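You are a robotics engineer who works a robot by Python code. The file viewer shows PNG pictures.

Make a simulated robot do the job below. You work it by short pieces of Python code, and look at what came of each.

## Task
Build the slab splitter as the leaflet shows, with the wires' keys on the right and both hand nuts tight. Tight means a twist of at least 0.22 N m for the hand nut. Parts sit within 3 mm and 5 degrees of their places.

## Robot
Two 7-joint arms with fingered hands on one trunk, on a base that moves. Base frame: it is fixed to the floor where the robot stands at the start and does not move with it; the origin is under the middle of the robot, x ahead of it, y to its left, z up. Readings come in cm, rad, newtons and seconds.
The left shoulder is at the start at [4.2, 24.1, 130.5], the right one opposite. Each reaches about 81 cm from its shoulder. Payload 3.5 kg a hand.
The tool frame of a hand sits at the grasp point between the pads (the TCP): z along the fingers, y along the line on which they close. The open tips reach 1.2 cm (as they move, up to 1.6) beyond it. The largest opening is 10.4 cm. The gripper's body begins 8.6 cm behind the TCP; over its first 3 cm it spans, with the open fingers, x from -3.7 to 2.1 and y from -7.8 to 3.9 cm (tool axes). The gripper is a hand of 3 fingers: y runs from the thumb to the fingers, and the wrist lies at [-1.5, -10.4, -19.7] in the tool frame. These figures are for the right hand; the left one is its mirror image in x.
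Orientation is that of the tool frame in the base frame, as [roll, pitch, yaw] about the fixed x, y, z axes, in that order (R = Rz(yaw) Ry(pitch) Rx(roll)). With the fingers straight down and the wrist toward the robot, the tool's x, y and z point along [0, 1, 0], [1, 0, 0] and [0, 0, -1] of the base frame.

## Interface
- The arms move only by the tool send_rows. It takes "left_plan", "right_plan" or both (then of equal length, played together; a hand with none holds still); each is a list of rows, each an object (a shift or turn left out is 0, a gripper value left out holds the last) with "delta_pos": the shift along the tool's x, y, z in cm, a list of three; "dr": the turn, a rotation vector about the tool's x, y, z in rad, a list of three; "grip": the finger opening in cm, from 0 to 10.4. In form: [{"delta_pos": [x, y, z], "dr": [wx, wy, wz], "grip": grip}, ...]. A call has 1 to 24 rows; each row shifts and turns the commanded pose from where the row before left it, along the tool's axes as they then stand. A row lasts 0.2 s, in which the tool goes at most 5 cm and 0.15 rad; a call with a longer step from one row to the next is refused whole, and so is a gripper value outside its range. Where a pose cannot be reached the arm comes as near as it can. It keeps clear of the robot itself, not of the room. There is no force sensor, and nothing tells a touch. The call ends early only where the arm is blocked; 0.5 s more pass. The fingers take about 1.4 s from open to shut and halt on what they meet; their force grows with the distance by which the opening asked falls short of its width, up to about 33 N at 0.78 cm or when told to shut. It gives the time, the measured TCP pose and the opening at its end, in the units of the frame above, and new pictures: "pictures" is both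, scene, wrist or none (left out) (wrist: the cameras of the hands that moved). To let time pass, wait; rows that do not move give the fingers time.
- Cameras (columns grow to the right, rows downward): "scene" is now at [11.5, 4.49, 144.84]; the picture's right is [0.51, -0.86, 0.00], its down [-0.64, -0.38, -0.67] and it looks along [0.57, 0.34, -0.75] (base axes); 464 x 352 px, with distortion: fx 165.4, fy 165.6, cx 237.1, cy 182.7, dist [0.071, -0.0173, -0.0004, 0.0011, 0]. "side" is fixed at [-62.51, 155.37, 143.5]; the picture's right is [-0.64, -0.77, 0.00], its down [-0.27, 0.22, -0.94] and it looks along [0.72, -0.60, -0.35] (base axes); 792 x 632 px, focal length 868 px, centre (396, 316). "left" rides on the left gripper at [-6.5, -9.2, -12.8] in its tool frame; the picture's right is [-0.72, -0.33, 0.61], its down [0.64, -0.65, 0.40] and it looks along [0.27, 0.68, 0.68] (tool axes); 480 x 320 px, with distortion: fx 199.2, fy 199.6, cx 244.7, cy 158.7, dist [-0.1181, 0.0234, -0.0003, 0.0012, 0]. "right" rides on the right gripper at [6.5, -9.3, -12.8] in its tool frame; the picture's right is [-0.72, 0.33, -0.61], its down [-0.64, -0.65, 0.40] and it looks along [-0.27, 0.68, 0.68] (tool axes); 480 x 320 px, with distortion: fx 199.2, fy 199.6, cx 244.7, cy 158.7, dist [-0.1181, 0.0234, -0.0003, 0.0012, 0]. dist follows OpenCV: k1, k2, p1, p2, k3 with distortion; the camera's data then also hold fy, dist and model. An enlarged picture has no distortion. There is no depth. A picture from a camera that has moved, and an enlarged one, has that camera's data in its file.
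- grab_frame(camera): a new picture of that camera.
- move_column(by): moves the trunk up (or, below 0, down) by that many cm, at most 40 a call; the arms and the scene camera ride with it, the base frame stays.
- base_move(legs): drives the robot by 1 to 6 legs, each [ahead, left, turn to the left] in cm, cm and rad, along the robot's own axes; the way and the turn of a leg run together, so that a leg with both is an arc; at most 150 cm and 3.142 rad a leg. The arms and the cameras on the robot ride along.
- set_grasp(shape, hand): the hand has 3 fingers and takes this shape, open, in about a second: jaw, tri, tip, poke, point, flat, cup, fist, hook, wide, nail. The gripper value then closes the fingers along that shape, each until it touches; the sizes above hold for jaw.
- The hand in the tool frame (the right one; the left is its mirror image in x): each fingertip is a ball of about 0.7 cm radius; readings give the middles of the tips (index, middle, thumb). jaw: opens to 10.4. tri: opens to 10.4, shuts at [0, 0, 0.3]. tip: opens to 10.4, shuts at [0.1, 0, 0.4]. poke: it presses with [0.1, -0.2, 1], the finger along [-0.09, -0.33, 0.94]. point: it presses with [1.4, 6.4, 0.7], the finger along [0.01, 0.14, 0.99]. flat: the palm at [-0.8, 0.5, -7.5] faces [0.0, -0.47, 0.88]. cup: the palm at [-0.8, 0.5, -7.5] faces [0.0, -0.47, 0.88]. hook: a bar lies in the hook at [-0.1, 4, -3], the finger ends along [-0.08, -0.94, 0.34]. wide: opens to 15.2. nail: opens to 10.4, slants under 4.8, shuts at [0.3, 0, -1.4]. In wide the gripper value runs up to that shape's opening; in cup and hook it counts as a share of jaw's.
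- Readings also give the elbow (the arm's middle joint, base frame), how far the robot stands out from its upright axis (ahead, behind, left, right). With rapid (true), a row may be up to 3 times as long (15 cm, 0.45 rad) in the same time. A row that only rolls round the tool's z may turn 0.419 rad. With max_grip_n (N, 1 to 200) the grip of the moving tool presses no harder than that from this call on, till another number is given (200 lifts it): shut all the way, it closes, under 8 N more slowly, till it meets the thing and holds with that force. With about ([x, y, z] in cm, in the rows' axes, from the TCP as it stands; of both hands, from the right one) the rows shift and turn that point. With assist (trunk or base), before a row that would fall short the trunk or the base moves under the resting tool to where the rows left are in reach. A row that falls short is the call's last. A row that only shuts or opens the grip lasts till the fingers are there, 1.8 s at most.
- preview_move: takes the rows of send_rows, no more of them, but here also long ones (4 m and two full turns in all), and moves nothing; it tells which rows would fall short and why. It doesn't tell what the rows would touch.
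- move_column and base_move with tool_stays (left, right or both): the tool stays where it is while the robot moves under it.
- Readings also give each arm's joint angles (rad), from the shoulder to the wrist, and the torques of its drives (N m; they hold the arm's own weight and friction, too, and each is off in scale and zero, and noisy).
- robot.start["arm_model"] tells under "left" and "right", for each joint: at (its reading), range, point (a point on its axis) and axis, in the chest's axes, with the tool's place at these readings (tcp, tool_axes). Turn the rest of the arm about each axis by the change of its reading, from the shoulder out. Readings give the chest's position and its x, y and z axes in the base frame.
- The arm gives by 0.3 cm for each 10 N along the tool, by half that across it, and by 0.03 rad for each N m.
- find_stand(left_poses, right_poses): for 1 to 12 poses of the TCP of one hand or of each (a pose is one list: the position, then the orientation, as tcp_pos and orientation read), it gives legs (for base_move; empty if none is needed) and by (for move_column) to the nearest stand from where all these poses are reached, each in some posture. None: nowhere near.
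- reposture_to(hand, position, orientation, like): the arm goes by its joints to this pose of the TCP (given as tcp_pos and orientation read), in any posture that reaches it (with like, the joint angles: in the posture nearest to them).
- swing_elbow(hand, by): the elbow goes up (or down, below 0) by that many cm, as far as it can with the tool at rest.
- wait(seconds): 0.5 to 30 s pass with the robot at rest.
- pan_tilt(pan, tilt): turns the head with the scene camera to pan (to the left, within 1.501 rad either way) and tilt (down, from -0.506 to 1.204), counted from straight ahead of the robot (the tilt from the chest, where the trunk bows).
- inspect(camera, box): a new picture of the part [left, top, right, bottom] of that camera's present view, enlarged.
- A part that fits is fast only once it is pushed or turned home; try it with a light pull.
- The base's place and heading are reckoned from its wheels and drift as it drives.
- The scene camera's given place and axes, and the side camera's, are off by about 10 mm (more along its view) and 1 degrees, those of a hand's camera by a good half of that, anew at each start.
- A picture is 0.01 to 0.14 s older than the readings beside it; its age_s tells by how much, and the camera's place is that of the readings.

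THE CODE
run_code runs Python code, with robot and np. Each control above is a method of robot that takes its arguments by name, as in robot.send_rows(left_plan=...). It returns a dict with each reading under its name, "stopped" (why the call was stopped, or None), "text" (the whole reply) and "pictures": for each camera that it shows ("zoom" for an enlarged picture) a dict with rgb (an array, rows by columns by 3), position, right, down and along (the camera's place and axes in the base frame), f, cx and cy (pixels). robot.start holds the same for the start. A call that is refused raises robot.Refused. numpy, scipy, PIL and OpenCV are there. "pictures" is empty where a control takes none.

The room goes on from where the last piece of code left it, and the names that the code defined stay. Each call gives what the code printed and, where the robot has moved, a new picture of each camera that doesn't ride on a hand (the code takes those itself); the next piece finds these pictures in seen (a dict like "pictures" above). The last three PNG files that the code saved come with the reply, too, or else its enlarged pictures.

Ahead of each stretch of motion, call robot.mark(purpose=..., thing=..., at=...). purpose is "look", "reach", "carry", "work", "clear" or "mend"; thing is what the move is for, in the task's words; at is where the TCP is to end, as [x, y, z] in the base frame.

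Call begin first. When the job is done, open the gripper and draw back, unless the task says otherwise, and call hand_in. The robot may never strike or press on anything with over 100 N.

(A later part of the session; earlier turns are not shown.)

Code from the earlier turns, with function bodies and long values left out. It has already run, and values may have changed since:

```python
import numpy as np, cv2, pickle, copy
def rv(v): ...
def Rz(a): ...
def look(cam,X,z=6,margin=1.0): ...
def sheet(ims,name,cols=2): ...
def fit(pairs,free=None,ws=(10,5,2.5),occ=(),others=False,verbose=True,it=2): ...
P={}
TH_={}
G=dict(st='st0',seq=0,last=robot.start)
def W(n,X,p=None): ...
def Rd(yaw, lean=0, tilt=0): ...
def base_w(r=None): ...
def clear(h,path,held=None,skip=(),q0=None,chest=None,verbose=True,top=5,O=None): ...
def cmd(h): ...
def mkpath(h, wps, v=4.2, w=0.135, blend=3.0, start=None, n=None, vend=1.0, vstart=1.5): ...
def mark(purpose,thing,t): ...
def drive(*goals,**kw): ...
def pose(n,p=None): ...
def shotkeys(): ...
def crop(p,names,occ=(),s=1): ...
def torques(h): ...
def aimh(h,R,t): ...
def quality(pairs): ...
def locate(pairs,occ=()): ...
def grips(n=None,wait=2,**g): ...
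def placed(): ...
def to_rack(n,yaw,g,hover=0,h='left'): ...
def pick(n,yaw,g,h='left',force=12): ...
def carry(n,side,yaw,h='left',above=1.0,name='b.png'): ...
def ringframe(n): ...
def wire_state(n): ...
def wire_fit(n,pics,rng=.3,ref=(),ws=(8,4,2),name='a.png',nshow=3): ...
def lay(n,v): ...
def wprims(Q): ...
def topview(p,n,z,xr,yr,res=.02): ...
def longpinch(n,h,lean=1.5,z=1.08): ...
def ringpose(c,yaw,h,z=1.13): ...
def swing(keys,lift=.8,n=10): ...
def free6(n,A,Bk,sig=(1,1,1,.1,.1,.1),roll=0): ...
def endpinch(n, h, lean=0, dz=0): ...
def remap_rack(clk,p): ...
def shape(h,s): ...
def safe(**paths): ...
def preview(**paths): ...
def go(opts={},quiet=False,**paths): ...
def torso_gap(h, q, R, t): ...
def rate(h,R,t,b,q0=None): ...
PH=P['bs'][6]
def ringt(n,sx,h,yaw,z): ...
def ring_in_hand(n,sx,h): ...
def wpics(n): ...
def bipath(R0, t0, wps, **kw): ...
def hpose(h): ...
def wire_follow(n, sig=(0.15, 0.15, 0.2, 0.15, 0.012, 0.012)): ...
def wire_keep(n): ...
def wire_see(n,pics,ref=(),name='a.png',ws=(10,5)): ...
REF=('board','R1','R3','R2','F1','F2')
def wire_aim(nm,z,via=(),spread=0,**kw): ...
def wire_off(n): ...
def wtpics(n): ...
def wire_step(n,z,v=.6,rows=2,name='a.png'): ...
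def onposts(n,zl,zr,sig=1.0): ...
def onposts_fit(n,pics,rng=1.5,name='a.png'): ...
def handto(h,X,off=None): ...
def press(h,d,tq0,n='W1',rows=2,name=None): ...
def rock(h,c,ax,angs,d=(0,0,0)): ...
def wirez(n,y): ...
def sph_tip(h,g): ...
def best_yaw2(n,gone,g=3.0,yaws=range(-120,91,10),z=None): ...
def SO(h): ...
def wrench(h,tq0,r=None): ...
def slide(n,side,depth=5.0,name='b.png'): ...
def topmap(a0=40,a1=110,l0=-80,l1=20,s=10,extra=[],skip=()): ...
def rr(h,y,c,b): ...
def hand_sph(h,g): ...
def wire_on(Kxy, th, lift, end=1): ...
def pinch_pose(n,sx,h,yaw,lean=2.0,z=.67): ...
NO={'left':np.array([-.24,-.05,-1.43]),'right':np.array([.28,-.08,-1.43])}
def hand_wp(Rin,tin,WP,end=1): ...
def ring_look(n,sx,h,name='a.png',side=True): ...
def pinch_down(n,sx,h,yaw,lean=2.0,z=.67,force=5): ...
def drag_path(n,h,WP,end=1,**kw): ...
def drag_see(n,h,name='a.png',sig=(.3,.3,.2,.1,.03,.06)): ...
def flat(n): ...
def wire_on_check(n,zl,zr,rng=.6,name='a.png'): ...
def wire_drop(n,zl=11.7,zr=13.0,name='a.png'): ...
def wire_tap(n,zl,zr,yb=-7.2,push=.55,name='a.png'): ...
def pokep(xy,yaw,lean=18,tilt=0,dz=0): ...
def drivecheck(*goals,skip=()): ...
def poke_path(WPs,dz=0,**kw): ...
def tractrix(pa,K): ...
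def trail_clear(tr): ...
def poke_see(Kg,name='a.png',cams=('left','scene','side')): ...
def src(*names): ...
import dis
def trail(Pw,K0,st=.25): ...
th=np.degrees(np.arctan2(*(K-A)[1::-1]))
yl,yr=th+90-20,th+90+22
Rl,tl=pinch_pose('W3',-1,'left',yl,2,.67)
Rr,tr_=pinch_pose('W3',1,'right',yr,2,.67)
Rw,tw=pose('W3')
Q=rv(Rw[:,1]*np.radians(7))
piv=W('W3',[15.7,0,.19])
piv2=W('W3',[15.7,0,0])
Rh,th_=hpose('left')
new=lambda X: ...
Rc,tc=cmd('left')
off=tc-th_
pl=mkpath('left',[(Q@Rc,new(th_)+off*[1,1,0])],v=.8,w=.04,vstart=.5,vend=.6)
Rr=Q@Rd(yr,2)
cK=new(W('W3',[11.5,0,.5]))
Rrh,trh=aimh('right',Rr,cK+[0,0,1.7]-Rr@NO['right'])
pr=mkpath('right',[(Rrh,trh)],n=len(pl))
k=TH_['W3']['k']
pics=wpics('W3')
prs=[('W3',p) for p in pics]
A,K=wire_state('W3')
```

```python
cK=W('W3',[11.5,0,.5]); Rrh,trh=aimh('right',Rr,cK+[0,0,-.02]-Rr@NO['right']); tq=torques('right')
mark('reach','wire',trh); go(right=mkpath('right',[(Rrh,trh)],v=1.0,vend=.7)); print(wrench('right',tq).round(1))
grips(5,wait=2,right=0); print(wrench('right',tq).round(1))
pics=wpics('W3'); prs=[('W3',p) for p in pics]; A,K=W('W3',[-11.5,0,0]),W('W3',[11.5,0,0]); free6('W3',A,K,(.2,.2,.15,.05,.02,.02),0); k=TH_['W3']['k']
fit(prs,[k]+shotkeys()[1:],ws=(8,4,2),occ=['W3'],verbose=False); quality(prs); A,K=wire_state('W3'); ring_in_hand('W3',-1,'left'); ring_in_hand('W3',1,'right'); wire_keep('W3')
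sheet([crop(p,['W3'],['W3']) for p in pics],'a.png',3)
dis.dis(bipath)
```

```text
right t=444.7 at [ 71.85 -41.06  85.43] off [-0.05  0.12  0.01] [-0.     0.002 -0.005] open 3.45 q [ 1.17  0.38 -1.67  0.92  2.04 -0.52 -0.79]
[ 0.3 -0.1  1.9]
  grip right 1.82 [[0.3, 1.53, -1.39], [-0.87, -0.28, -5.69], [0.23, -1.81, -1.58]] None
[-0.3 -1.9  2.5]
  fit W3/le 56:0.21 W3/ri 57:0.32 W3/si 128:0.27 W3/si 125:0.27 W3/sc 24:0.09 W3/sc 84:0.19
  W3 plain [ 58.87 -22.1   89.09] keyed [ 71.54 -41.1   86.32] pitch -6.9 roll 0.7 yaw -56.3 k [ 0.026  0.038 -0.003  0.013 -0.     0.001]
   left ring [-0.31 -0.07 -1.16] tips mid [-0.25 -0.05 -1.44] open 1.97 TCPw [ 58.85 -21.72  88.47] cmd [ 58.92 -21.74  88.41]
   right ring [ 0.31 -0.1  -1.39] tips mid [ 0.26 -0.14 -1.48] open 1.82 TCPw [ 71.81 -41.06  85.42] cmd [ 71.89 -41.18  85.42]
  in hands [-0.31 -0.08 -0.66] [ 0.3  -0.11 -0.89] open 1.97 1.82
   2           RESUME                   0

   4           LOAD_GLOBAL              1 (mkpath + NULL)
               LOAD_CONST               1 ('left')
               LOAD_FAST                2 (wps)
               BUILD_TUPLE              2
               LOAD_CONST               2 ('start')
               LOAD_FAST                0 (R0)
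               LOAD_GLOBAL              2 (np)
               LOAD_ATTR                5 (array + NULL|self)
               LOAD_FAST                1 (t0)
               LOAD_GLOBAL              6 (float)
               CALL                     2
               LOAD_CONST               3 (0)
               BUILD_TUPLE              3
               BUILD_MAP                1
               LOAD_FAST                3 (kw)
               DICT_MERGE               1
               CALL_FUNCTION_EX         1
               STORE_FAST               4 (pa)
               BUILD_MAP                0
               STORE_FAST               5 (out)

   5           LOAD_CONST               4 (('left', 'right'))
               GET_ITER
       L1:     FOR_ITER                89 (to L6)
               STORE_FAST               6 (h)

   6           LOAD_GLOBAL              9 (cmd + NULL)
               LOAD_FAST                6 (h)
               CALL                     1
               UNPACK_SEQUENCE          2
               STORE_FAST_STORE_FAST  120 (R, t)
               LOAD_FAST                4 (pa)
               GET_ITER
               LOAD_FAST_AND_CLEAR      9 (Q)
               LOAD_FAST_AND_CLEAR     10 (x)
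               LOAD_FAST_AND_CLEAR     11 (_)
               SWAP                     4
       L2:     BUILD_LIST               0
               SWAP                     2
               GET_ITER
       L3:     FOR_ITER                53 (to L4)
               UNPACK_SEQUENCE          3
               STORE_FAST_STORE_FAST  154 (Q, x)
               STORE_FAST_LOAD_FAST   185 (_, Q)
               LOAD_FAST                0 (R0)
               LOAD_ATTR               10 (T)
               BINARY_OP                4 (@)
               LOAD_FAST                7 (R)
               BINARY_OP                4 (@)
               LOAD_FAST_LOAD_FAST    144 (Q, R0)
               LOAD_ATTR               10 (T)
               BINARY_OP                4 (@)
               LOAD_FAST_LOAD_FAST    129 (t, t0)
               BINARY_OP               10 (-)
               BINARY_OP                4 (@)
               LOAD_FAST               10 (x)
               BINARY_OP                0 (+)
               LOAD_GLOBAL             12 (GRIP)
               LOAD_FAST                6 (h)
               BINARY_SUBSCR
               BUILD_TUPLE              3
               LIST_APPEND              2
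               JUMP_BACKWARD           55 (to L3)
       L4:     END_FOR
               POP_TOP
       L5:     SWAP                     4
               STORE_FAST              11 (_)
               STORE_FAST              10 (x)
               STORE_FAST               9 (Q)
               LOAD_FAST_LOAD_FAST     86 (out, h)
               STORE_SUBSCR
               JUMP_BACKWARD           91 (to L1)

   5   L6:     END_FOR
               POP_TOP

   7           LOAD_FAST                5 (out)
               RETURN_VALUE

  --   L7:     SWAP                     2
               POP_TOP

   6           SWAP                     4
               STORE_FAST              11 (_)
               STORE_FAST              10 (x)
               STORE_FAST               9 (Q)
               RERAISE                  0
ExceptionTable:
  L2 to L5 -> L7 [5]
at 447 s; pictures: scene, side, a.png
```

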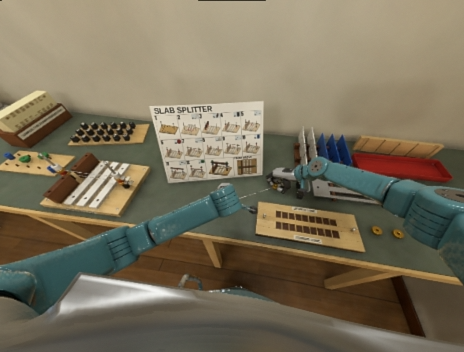

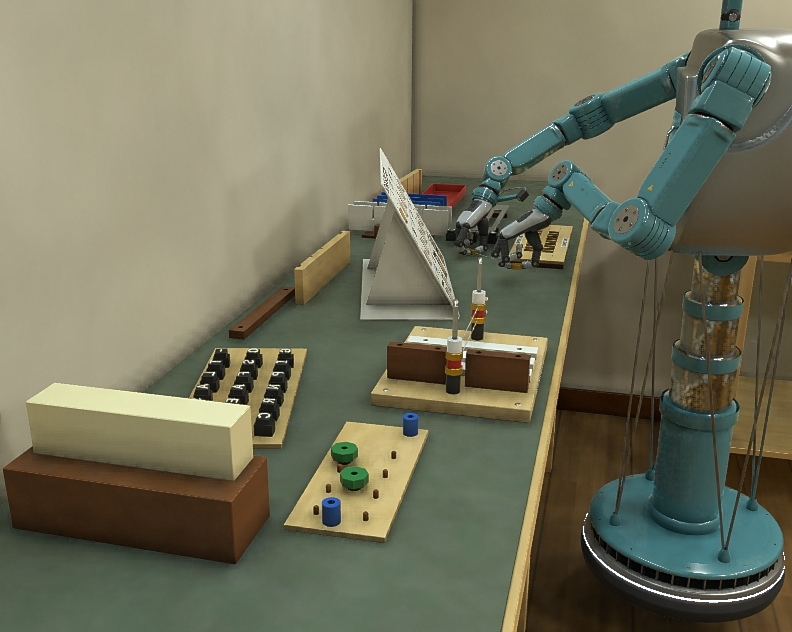

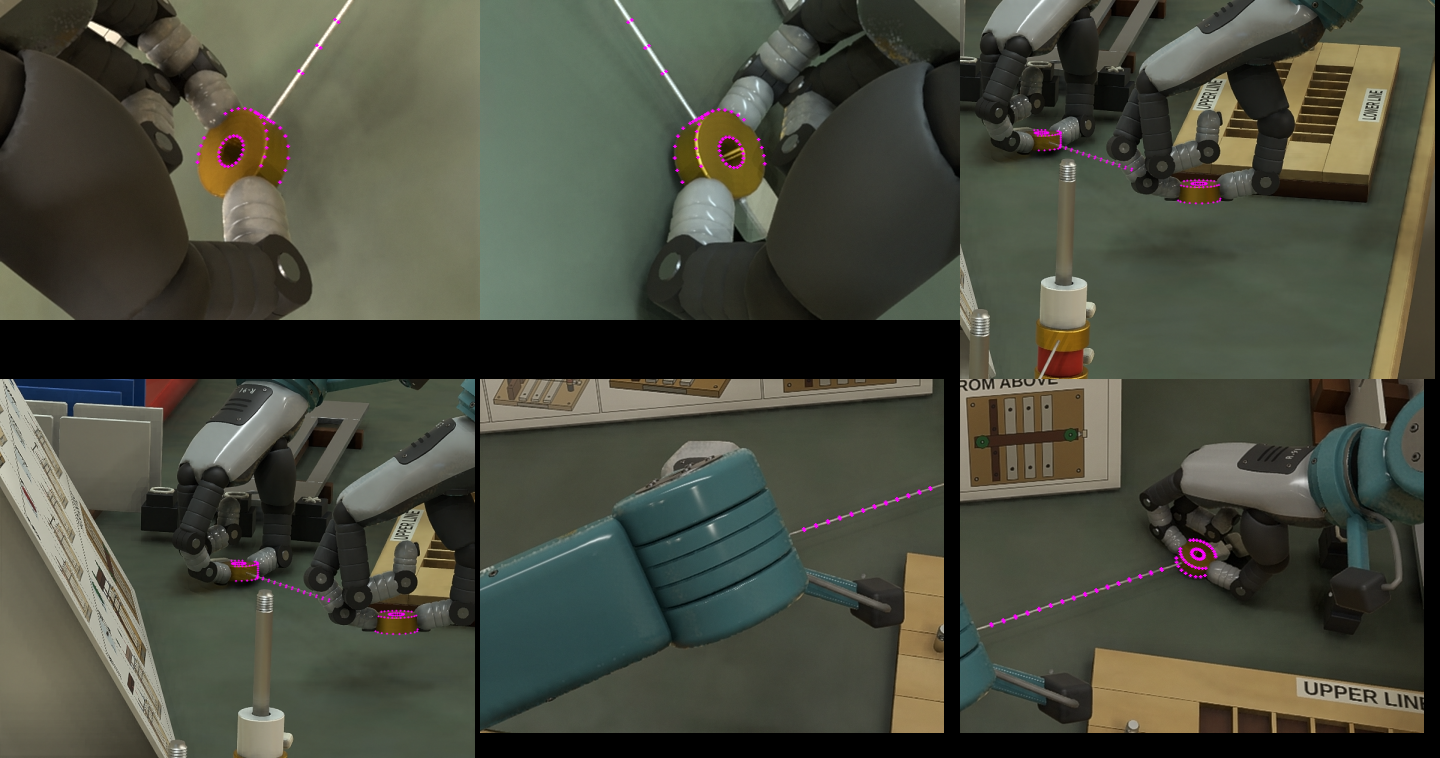

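```python
Rw,tw=pose('W3'); b=base_w(); Rb,tb=pose('board'); print(b,tb)
goal=np.array([16,33,0.]); c=W('board',[0,0,PH+3.3]); yb=Rb[:,1]
rel=c-[*goal[:2],0]; cW=Rz(b[2])@rel+[b[0],b[1],0]; yawW=np.arctan2(-yb[1],-yb[0])+b[2]; print(cW,np.degrees(yawW))
yaw0=np.arctan2(Rw[1,0],Rw[0,0])
p1=bipath(Rw,tw,[(Rz(yaw0),tw+[-.3,0,2.6])],v=1.0,w=.04,vstart=.5,vend=1.0)
mark('carry','wire',p1['left'][-1][1]); ok=go(**p1)
print(G['last']['left_opening'],G['last']['right_opening'])
p2=bipath(Rz(yaw0),tw+[-.3,0,2.6],[(Rz(yaw0-.1),tw+[-1.5,-.5,8]),(Rz(yawW),cW)],v=2.2,w=.06,vstart=.8,vend=.7)
for h in p2: clear(h,p2[h],skip=['W3'],top=4)
if ok and min(G['last']['left_opening'],G['last']['right_opening'])>1.5 and safe(**p2):
    mark('carry','wire',p2['left'][-1][1]); go(**p2)
    wire_follow('W3'); wire_see('W3',wpics('W3')); print(drivecheck((16,33,0),skip=['W3']))
```

```text
[ 16.536 -32.438   0.005] [60.9   30.993 88.178]
[ 61.445 -34.231 106.213] -89.71389117102981
  left t=447.9 at [ 58.48 -21.68  89.79] off [-0.13  0.07  0.19] [ 0.003 -0.001 -0.001] open 1.97 q [ 0.44  0.37 -0.96  1.95 -0.1  -1.61  1.19]
  right t=447.9 at [ 71.63 -41.34  89.43] off [-0.05  0.01 -0.01] [0.003 0.001 0.001] open 1.82 q [ 1.4   0.43 -1.95  1.18  1.83 -0.4  -0.39]
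1.97 1.82
left rows 12 ik err 0.00 limit (0.3, 6) q [ 1.    0.63 -1.04  2.14  0.66 -1.5   0.87] elbow [ 42.   7. 116.] | [('table', 5.4, 'thumb', 0)]
right rows 12 ik err 0.00 limit (0.35, 4) q [ 1.28  0.86 -1.37  2.16  0.81 -1.22  0.97] elbow [ 41. -77. 124.] | [('type', 4.8, 'thumb', 0), ('table', 5.3, 'index', 0), ('stamp', 7.2, 'thumb', 0), ('leaflet', 7.5, 'index', 0)]
  left t=450.6 at [ 61.54 -22.44 105.53] off [-0.08  0.1   0.03] [ 0.002 -0.    -0.001] open 1.97 q [ 0.77  0.47 -0.76  2.13  0.53 -1.65  0.65]
  right t=450.6 at [ 61.57 -46.12 105.55] off [-0.17 -0.02  0.2 ] [ 0.002 -0.001 -0.005] open 1.82 q [ 1.78  0.83 -1.95  2.16  0.85 -0.96  1.24]
  fit W3/le 57:0.23 W3/ri 56:0.34 W3/si 83:0.19 W3/si 83:0.19 W3/sc 58:0.30 W3/sc 75:0.15
  W3 plain [ 61.4  -22.81 106.3 ] keyed [ 61.46 -45.81 106.3 ] pitch 0.0 roll 0.1 yaw -89.9 k [ 0.084 -0.014 -0.013 -0.011  0.011  0.003]
  in hands [-0.36 -0.09 -0.66] [ 0.27 -0.02 -0.74] open 1.97 1.82
max a 16.5 [(('left', 'board'), 3.5), (('right', 'board'), 3.6), (('left', 'Wh1'), 9.5), (('left', 'Wh2'), 9.5), (('right', 'Wh2'), 9.5)]
3.515481052663018
at 451 s; pictures: scene, side, a.png
```

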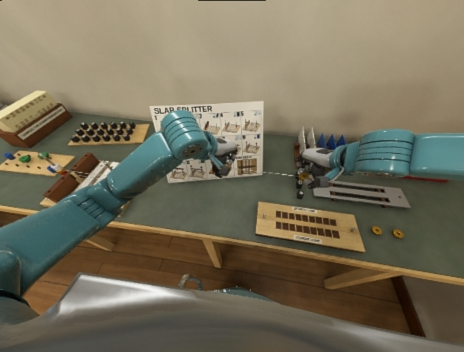

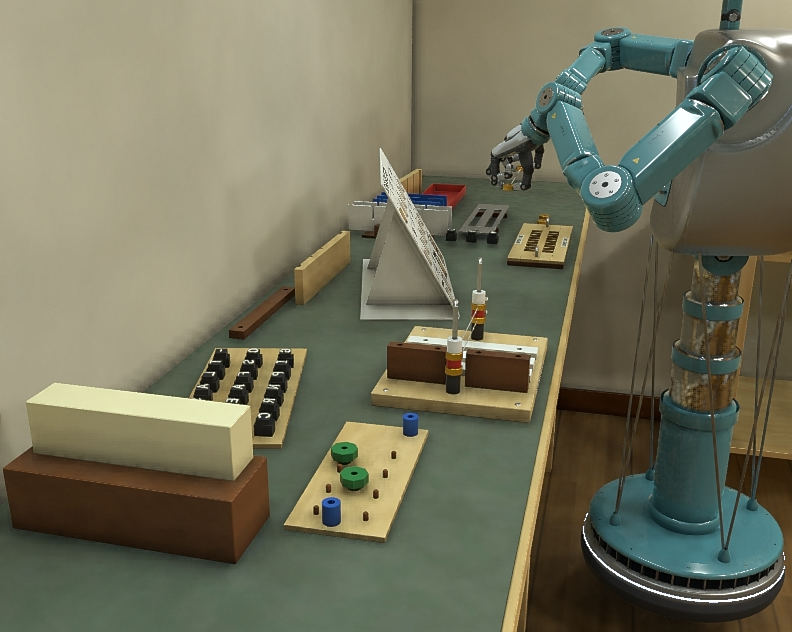

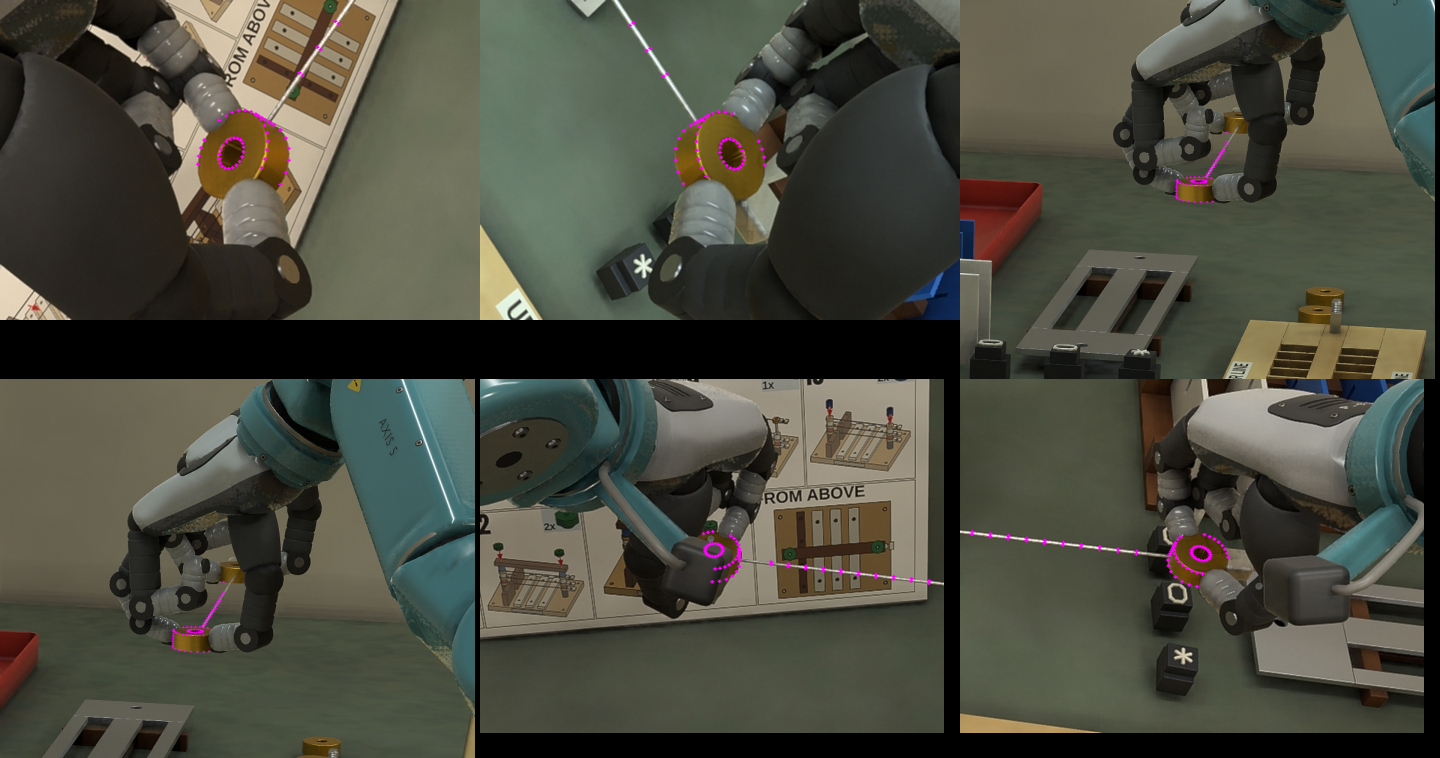

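```python
mark('carry','wire',W('board',[0,11.5,PH+3.3])); r=drive((16,33,0))
print(G['last']['left_opening'],G['last']['right_opening'])
OCC=['board']+placed(); print(OCC)
pics=[look('scene',W('board',[0,0,3]),3),look('left',W('board',[0,8,3]),1.5),look('right',W('board',[0,-8,3]),1.5)]
locate([(m,p) for m in REF for p in pics],OCC); print(P[G['st']],base_w())
sheet([crop(p,list(REF),OCC) for p in pics],'b.png',3)
wire_follow('W3'); wire_see('W3',wtpics('W3'),REF); wire_off('W3')
```

```text
base [16.242 32.531 -0.002] None []
1.95 1.82
['board', 'R1', 'R2', 'R3', 'F1', 'F2', 'K1', 'K2', 'Rd1', 'Rd2', 'Wh1', 'Wh2', 'W1', 'W2']
  fit board/sc 160:0.18 board/le 83:0.17 board/ri 92:0.17 R1/sc 151:0.26 R1/le 142:0.17 R1/ri 151:0.28 R3/sc 151:0.23 R3/le 149:0.16 R3/ri 151:0.31 R2/sc 122:0.18 R2/le 151:0.23 R2/ri 148:0.23 F1/sc 143:0.28 F1/le 122:0.20 F1/ri 137:0.19 F2/sc 149:0.23 F2/le 122:0.27 F2/ri 148:0.18
  moved by [-0.2  1.   0. ] base [16.104 33.554 -0.004]
[ 0.528  0.138 -0.015] [16.104 33.554 -0.004]
  fit W3/le 56:0.26 W3/ri 56:0.27 W3/si 69:0.32 W3/si 68:0.33 W3/sc 58:0.39 W3/sc 74:0.19 W3/le 62:0.28 W3/ri 62:0.19
  W3 plain [ 61.21  42.66 106.23] keyed [ 61.14  19.66 106.18] pitch -0.1 roll 0.1 yaw -90.2 k [ 0.028  0.007 -0.016  0.001 -0.    -0.004]
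  in hands [-0.32 -0.06 -0.63] [ 0.26 -0.01 -0.73] open 1.95 1.82
  off posts: left [0.31 0.16 3.31] right [0.24 0.16 3.26] roll 0.1
at 455 s; pictures: scene, side, b.png, a.png
```

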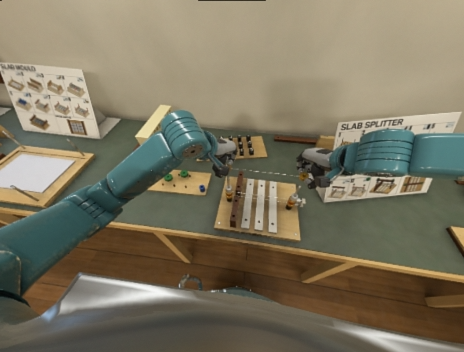

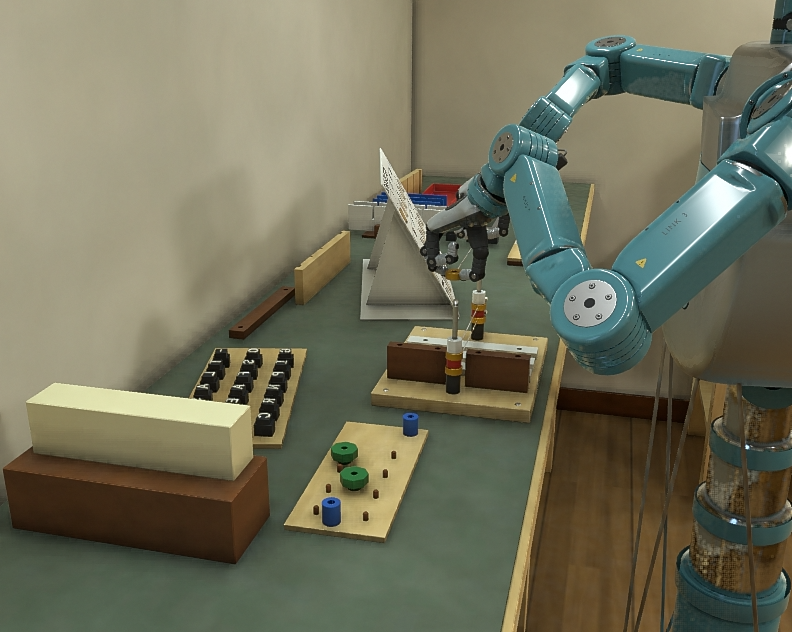

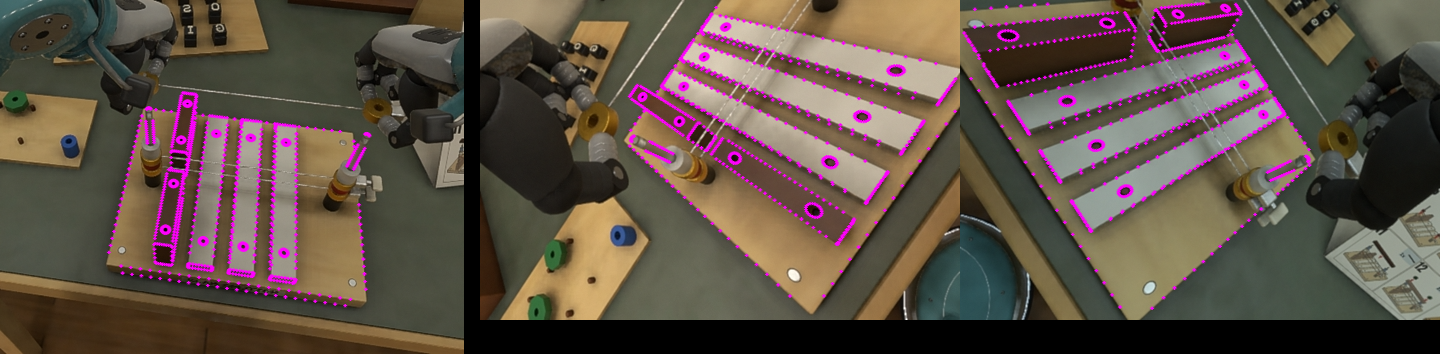

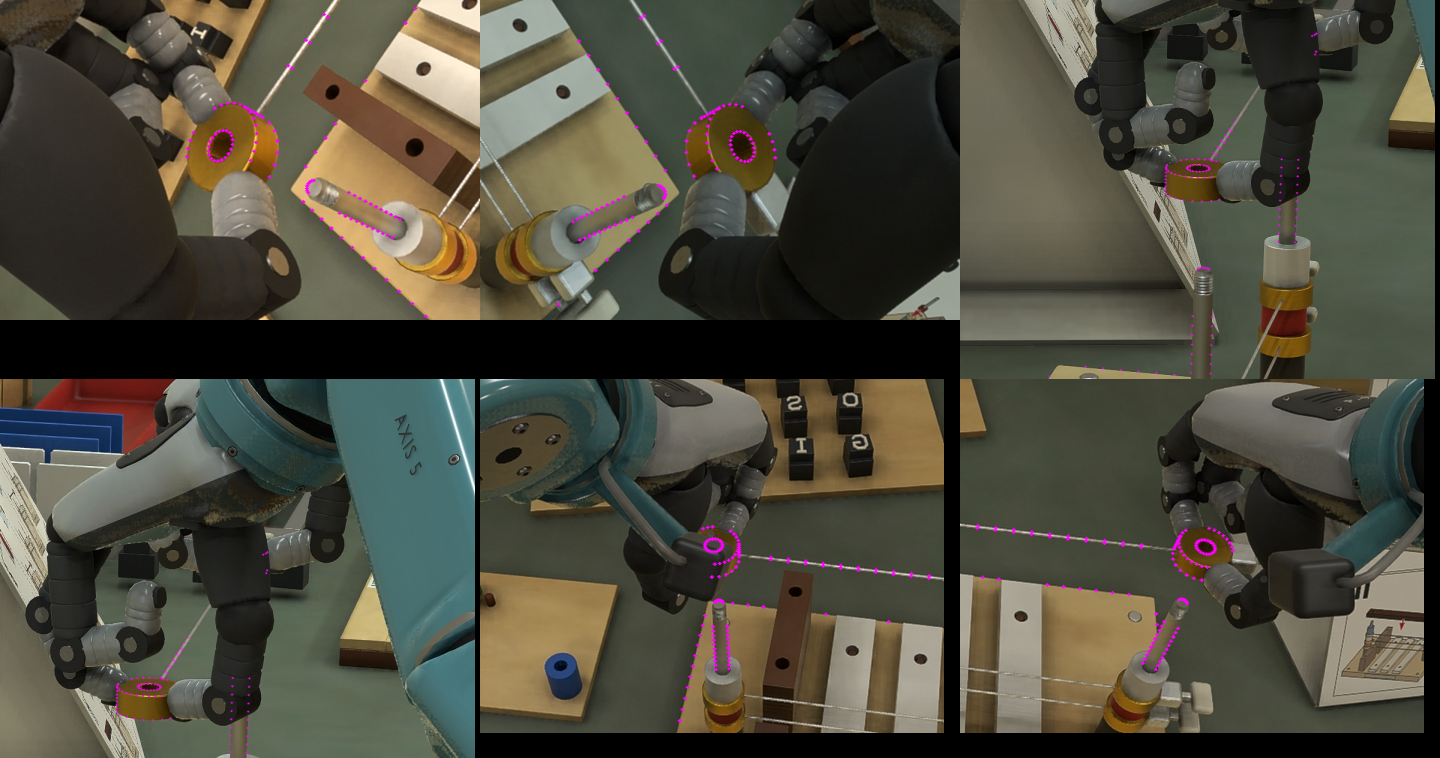

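```python
pa=wire_aim('W3',PH+.3,via=[[0,0,1]],v=1.2,vend=.5)
mark('carry','wire',pa['left'][-1][1]); go(**pa)
wire_follow('W3'); wire_see('W3',wtpics('W3'),REF); wire_off('W3')
```

```text
left t=455.7 at [ 60.95  42.87 102.72] off [-0.09  0.12  0.23] [ 0.003 -0.002 -0.004] open 1.95 q [ 0.7   0.48 -0.79  2.12  0.47 -1.58  0.65]
  right t=455.7 at [ 61.11  19.17 102.45] off [ 0.05 -0.03 -0.01] [ 0.001 -0.002 -0.003] open 1.77 q [ 1.7   0.83 -1.96  2.14  0.75 -0.94  1.27]
  fit W3/le 55:0.24 W3/ri 55:0.22 W3/si 71:0.32 W3/si 71:0.25 W3/sc 67:0.23 W3/sc 75:0.13 W3/le 62:0.22 W3/ri 61:0.21
  W3 plain [ 60.86  42.46 103.21] keyed [ 60.87  19.46 103.28] pitch 0.2 roll 0.3 yaw -90.0 k [-0.009 -0.035 -0.014  0.003 -0.01  -0.009]
  in hands [-0.33 -0.05 -0.62] [ 0.25 -0.04 -0.76] open 1.95 1.77
  off posts: left [-0.04 -0.03  0.3 ] right [-0.03 -0.03  0.37] roll 0.3
at 456 s; pictures: scene, side, a.png
```

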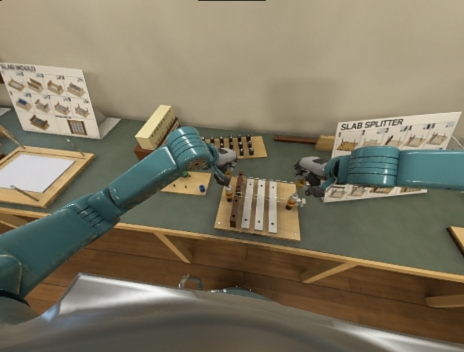

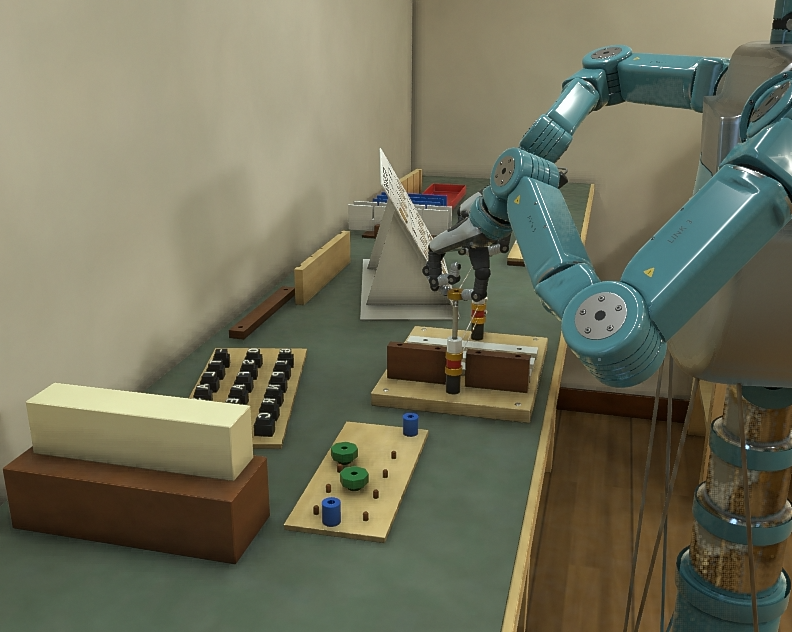

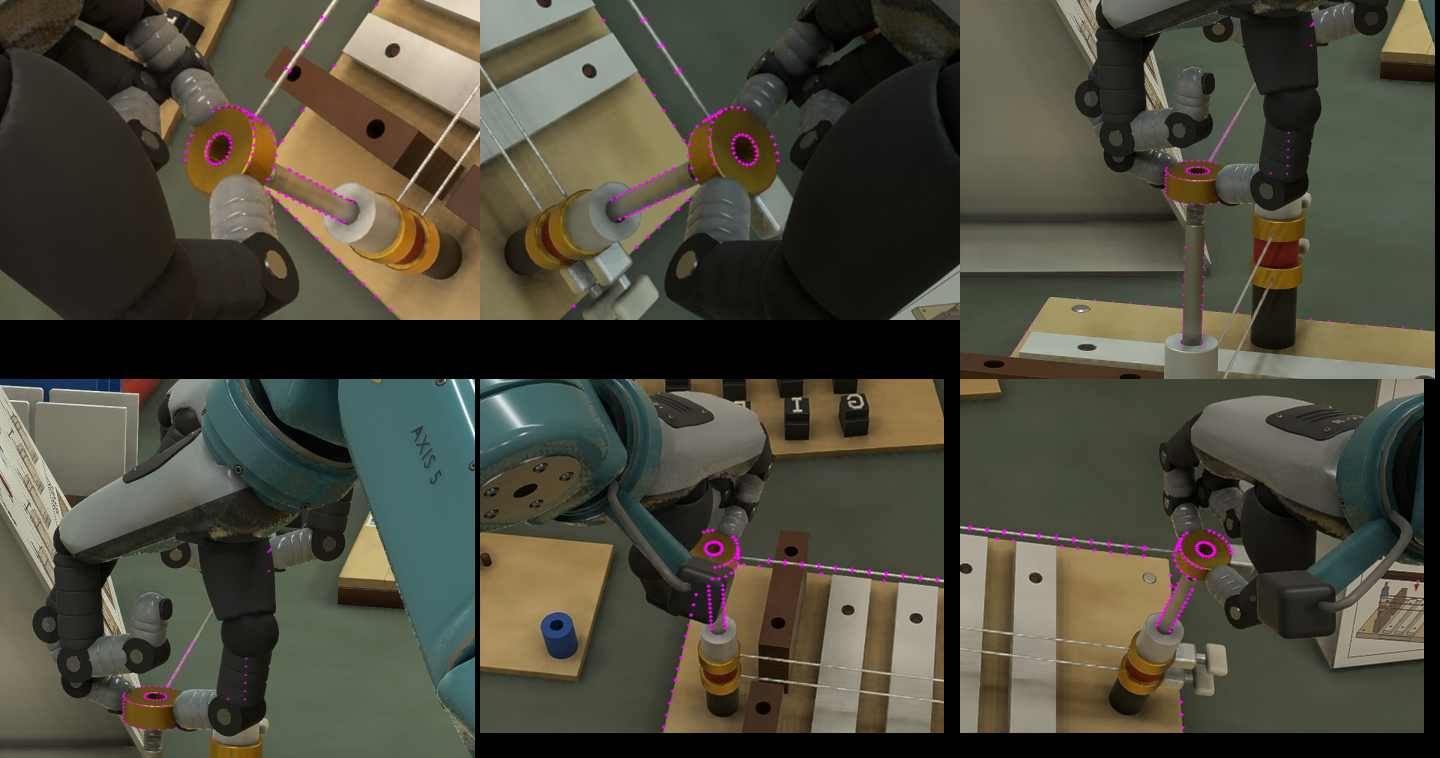

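```python
tql,tqr=torques('left'),torques('right')
pa=wire_aim('W3',13.2,via=[[0,0,1.65]],v=.45,vstart=.5,vend=.6)
mark('work','wire',pa['left'][-1][1]); go(**pa); print(wrench('left',tql).round(1),wrench('right',tqr).round(1))
wire_on_check('W3',13.2,13.2)
```

```text
left t=457.2 at [ 61.07  42.79 100.62] off [-0.    0.01 -0.04] [-0.003  0.001 -0.002] open 1.95 q [ 0.67  0.49 -0.81  2.09  0.45 -1.53  0.64]
  right t=457.2 at [ 60.98  19.24 100.61] off [-0.1   0.    0.05] [-0.002  0.003 -0.005] open 1.77 q [ 1.65  0.82 -1.97  2.11  0.71 -0.92  1.28]
[ 0.4 -0.3 -0.6] [ 3.3  2.2 -2.9]
  fit W3/le 51:0.66 W3/ri 50:0.56 W3/si 73:0.42 W3/si 73:0.37 W3/sc 63:0.36 W3/sc 73:0.37 W3/le 58:0.29 W3/ri 59:0.30
   W3 left z 13.17 right z 13.17 [ 0.054  0.052 -0.006  0.002]
   left ring [-0.33 -0.04 -1.13] tips mid [-0.25 -0.05 -1.44] open 1.95 TCPw [ 61.12  42.78 100.71] cmd [ 61.07  42.78 100.65]
   right ring [ 0.22  0.   -1.26] tips mid [ 0.18 -0.12 -1.42] open 1.77 TCPw [ 61.05  19.31 100.59] cmd [ 61.08  19.24 100.56]
at 457 s; pictures: scene, side, a.png
```

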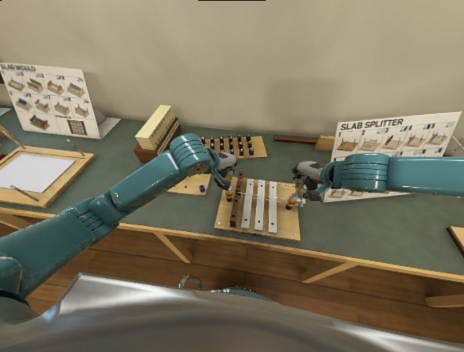

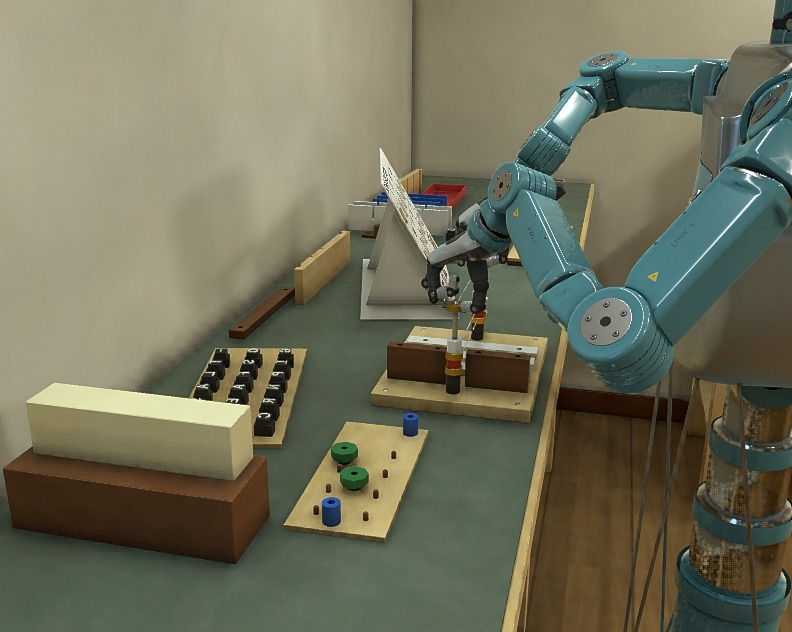

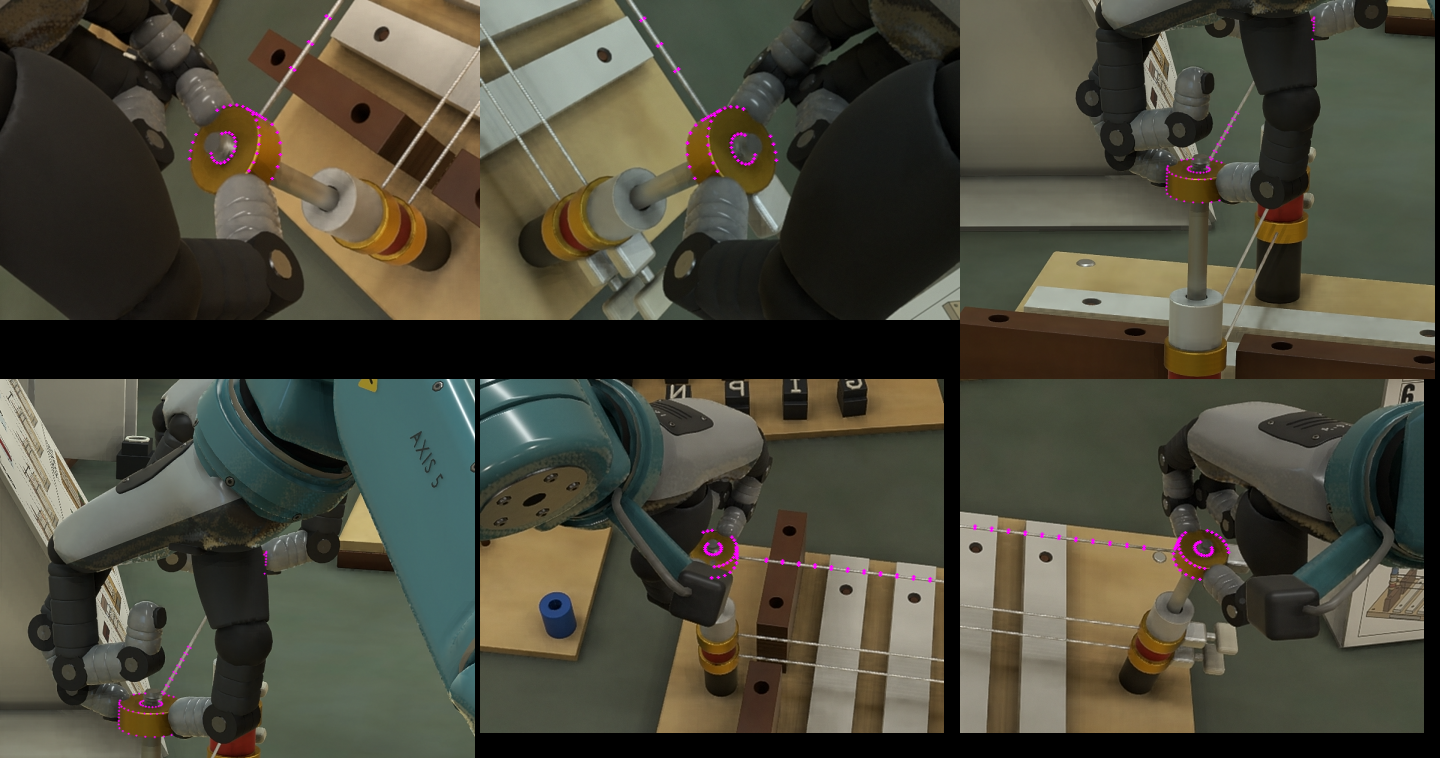

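```python
def both_down(dz,v=.6):
    pa={h:mkpath(h,[(None,cmd(h)[1]+[0,0,-dz])],v=v,vstart=.6,vend=.6) for h in('left','right')}
    mark('work','wire',pa['left'][-1][1]); go(**pa); print(wrench('left',tql).round(1),wrench('right',tqr).round(1),G['last']['left_fingertips'],G['last']['right_fingertips'])
both_down(2.1)
wire_on_check('W3',11.07,11.07)
```

```text
left t=458.3 at [61.03 42.78 98.66] off [-0.05  0.01  0.1 ] [-0.004  0.002 -0.003] open 1.95 q [ 0.63  0.5  -0.82  2.06  0.41 -1.46  0.64]
  right t=458.3 at [60.98 19.25 98.44] off [-0.11  0.01 -0.02] [-0.004 -0.    -0.003] open 1.77 q [ 1.6   0.8  -2.    2.08  0.64 -0.9   1.32]
[0.6 0.1 0.2] [ 2.3  0.1 -0.3] [[-0.28, 1.71, -1.36], [0.87, -0.42, -5.61], [-0.22, -1.81, -1.52]] [[0.3, 1.53, -1.39], [-0.89, -0.33, -5.7], [0.22, -1.79, -1.53]]
  fit W3/le 46:0.37 W3/ri 45:0.30 W3/si 62:0.47 W3/si 62:0.41 W3/sc 61:0.25 W3/sc 66:0.44 W3/le 54:0.47 W3/ri 53:0.29
   W3 left z 11.12 right z 11.03 [0.048 0.033 0.002 0.01 ]
   left ring [-0.33 -0.04 -1.12] tips mid [-0.25 -0.05 -1.44] open 1.95 TCPw [61.11 42.78 98.69] cmd [61.07 42.78 98.55]
   right ring [ 0.22  0.04 -1.19] tips mid [ 0.26 -0.13 -1.46] open 1.77 TCPw [60.99 19.29 98.52] cmd [61.08 19.24 98.46]
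at 458 s; pictures: scene, side, a.png
```

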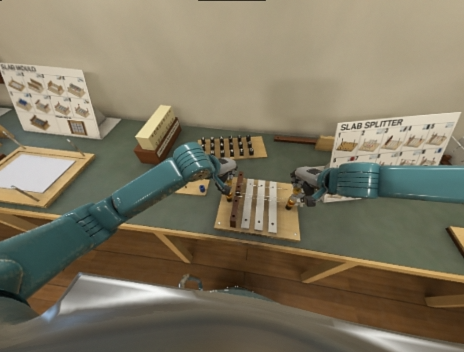

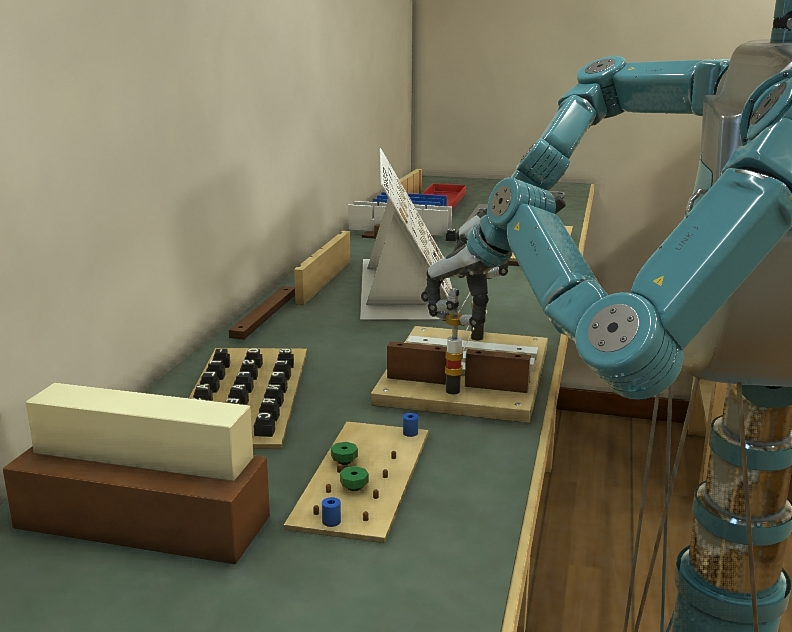

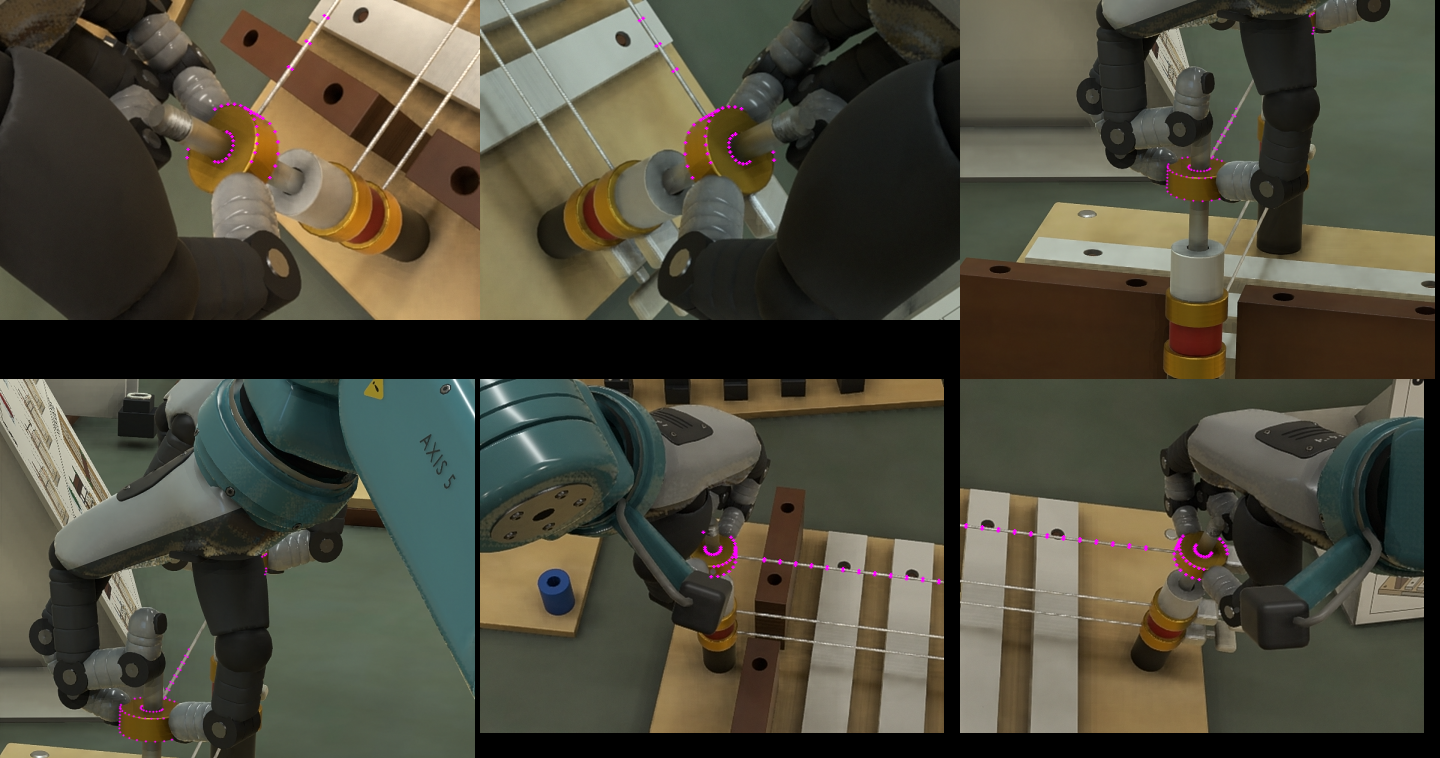

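```python
both_down(2.25)
wire_on_check('W3',8.85,8.8)
```

```text
left t=459.6 at [61.04 42.7  96.32] off [-0.03 -0.08  0.02] [-0.002  0.001 -0.002] open 1.95 q [ 0.59  0.5  -0.84  2.02  0.38 -1.4   0.63]
  right t=459.6 at [61.02 19.28 96.19] off [-0.06  0.04 -0.02] [-0.004  0.002 -0.002] open 1.77 q [ 1.54  0.78 -2.    2.04  0.57 -0.87  1.34]
[ 3.1 -1.2 -2. ] [ 1.4  1.8 -1.9] [[-0.28, 1.71, -1.36], [0.87, -0.42, -5.61], [-0.22, -1.81, -1.52]] [[0.3, 1.53, -1.39], [-0.89, -0.33, -5.7], [0.22, -1.79, -1.53]]
  fit W3/le 47:0.42 W3/ri 46:0.28 W3/si 59:0.46 W3/si 59:0.44 W3/sc 62:0.25 W3/sc 66:0.41 W3/le 56:0.25 W3/ri 54:0.27
   W3 left z 8.85 right z 8.79 [0.036 0.047 0.019 0.013]
   left ring [-0.34 -0.02 -1.11] tips mid [-0.25 -0.05 -1.44] open 1.95 TCPw [61.09 42.81 96.42] cmd [61.07 42.78 96.3 ]
   right ring [ 0.26  0.02 -1.21] tips mid [ 0.26 -0.13 -1.46] open 1.77 TCPw [61.03 19.28 96.26] cmd [61.08 19.24 96.21]
at 460 s; pictures: scene, side, a.png
```

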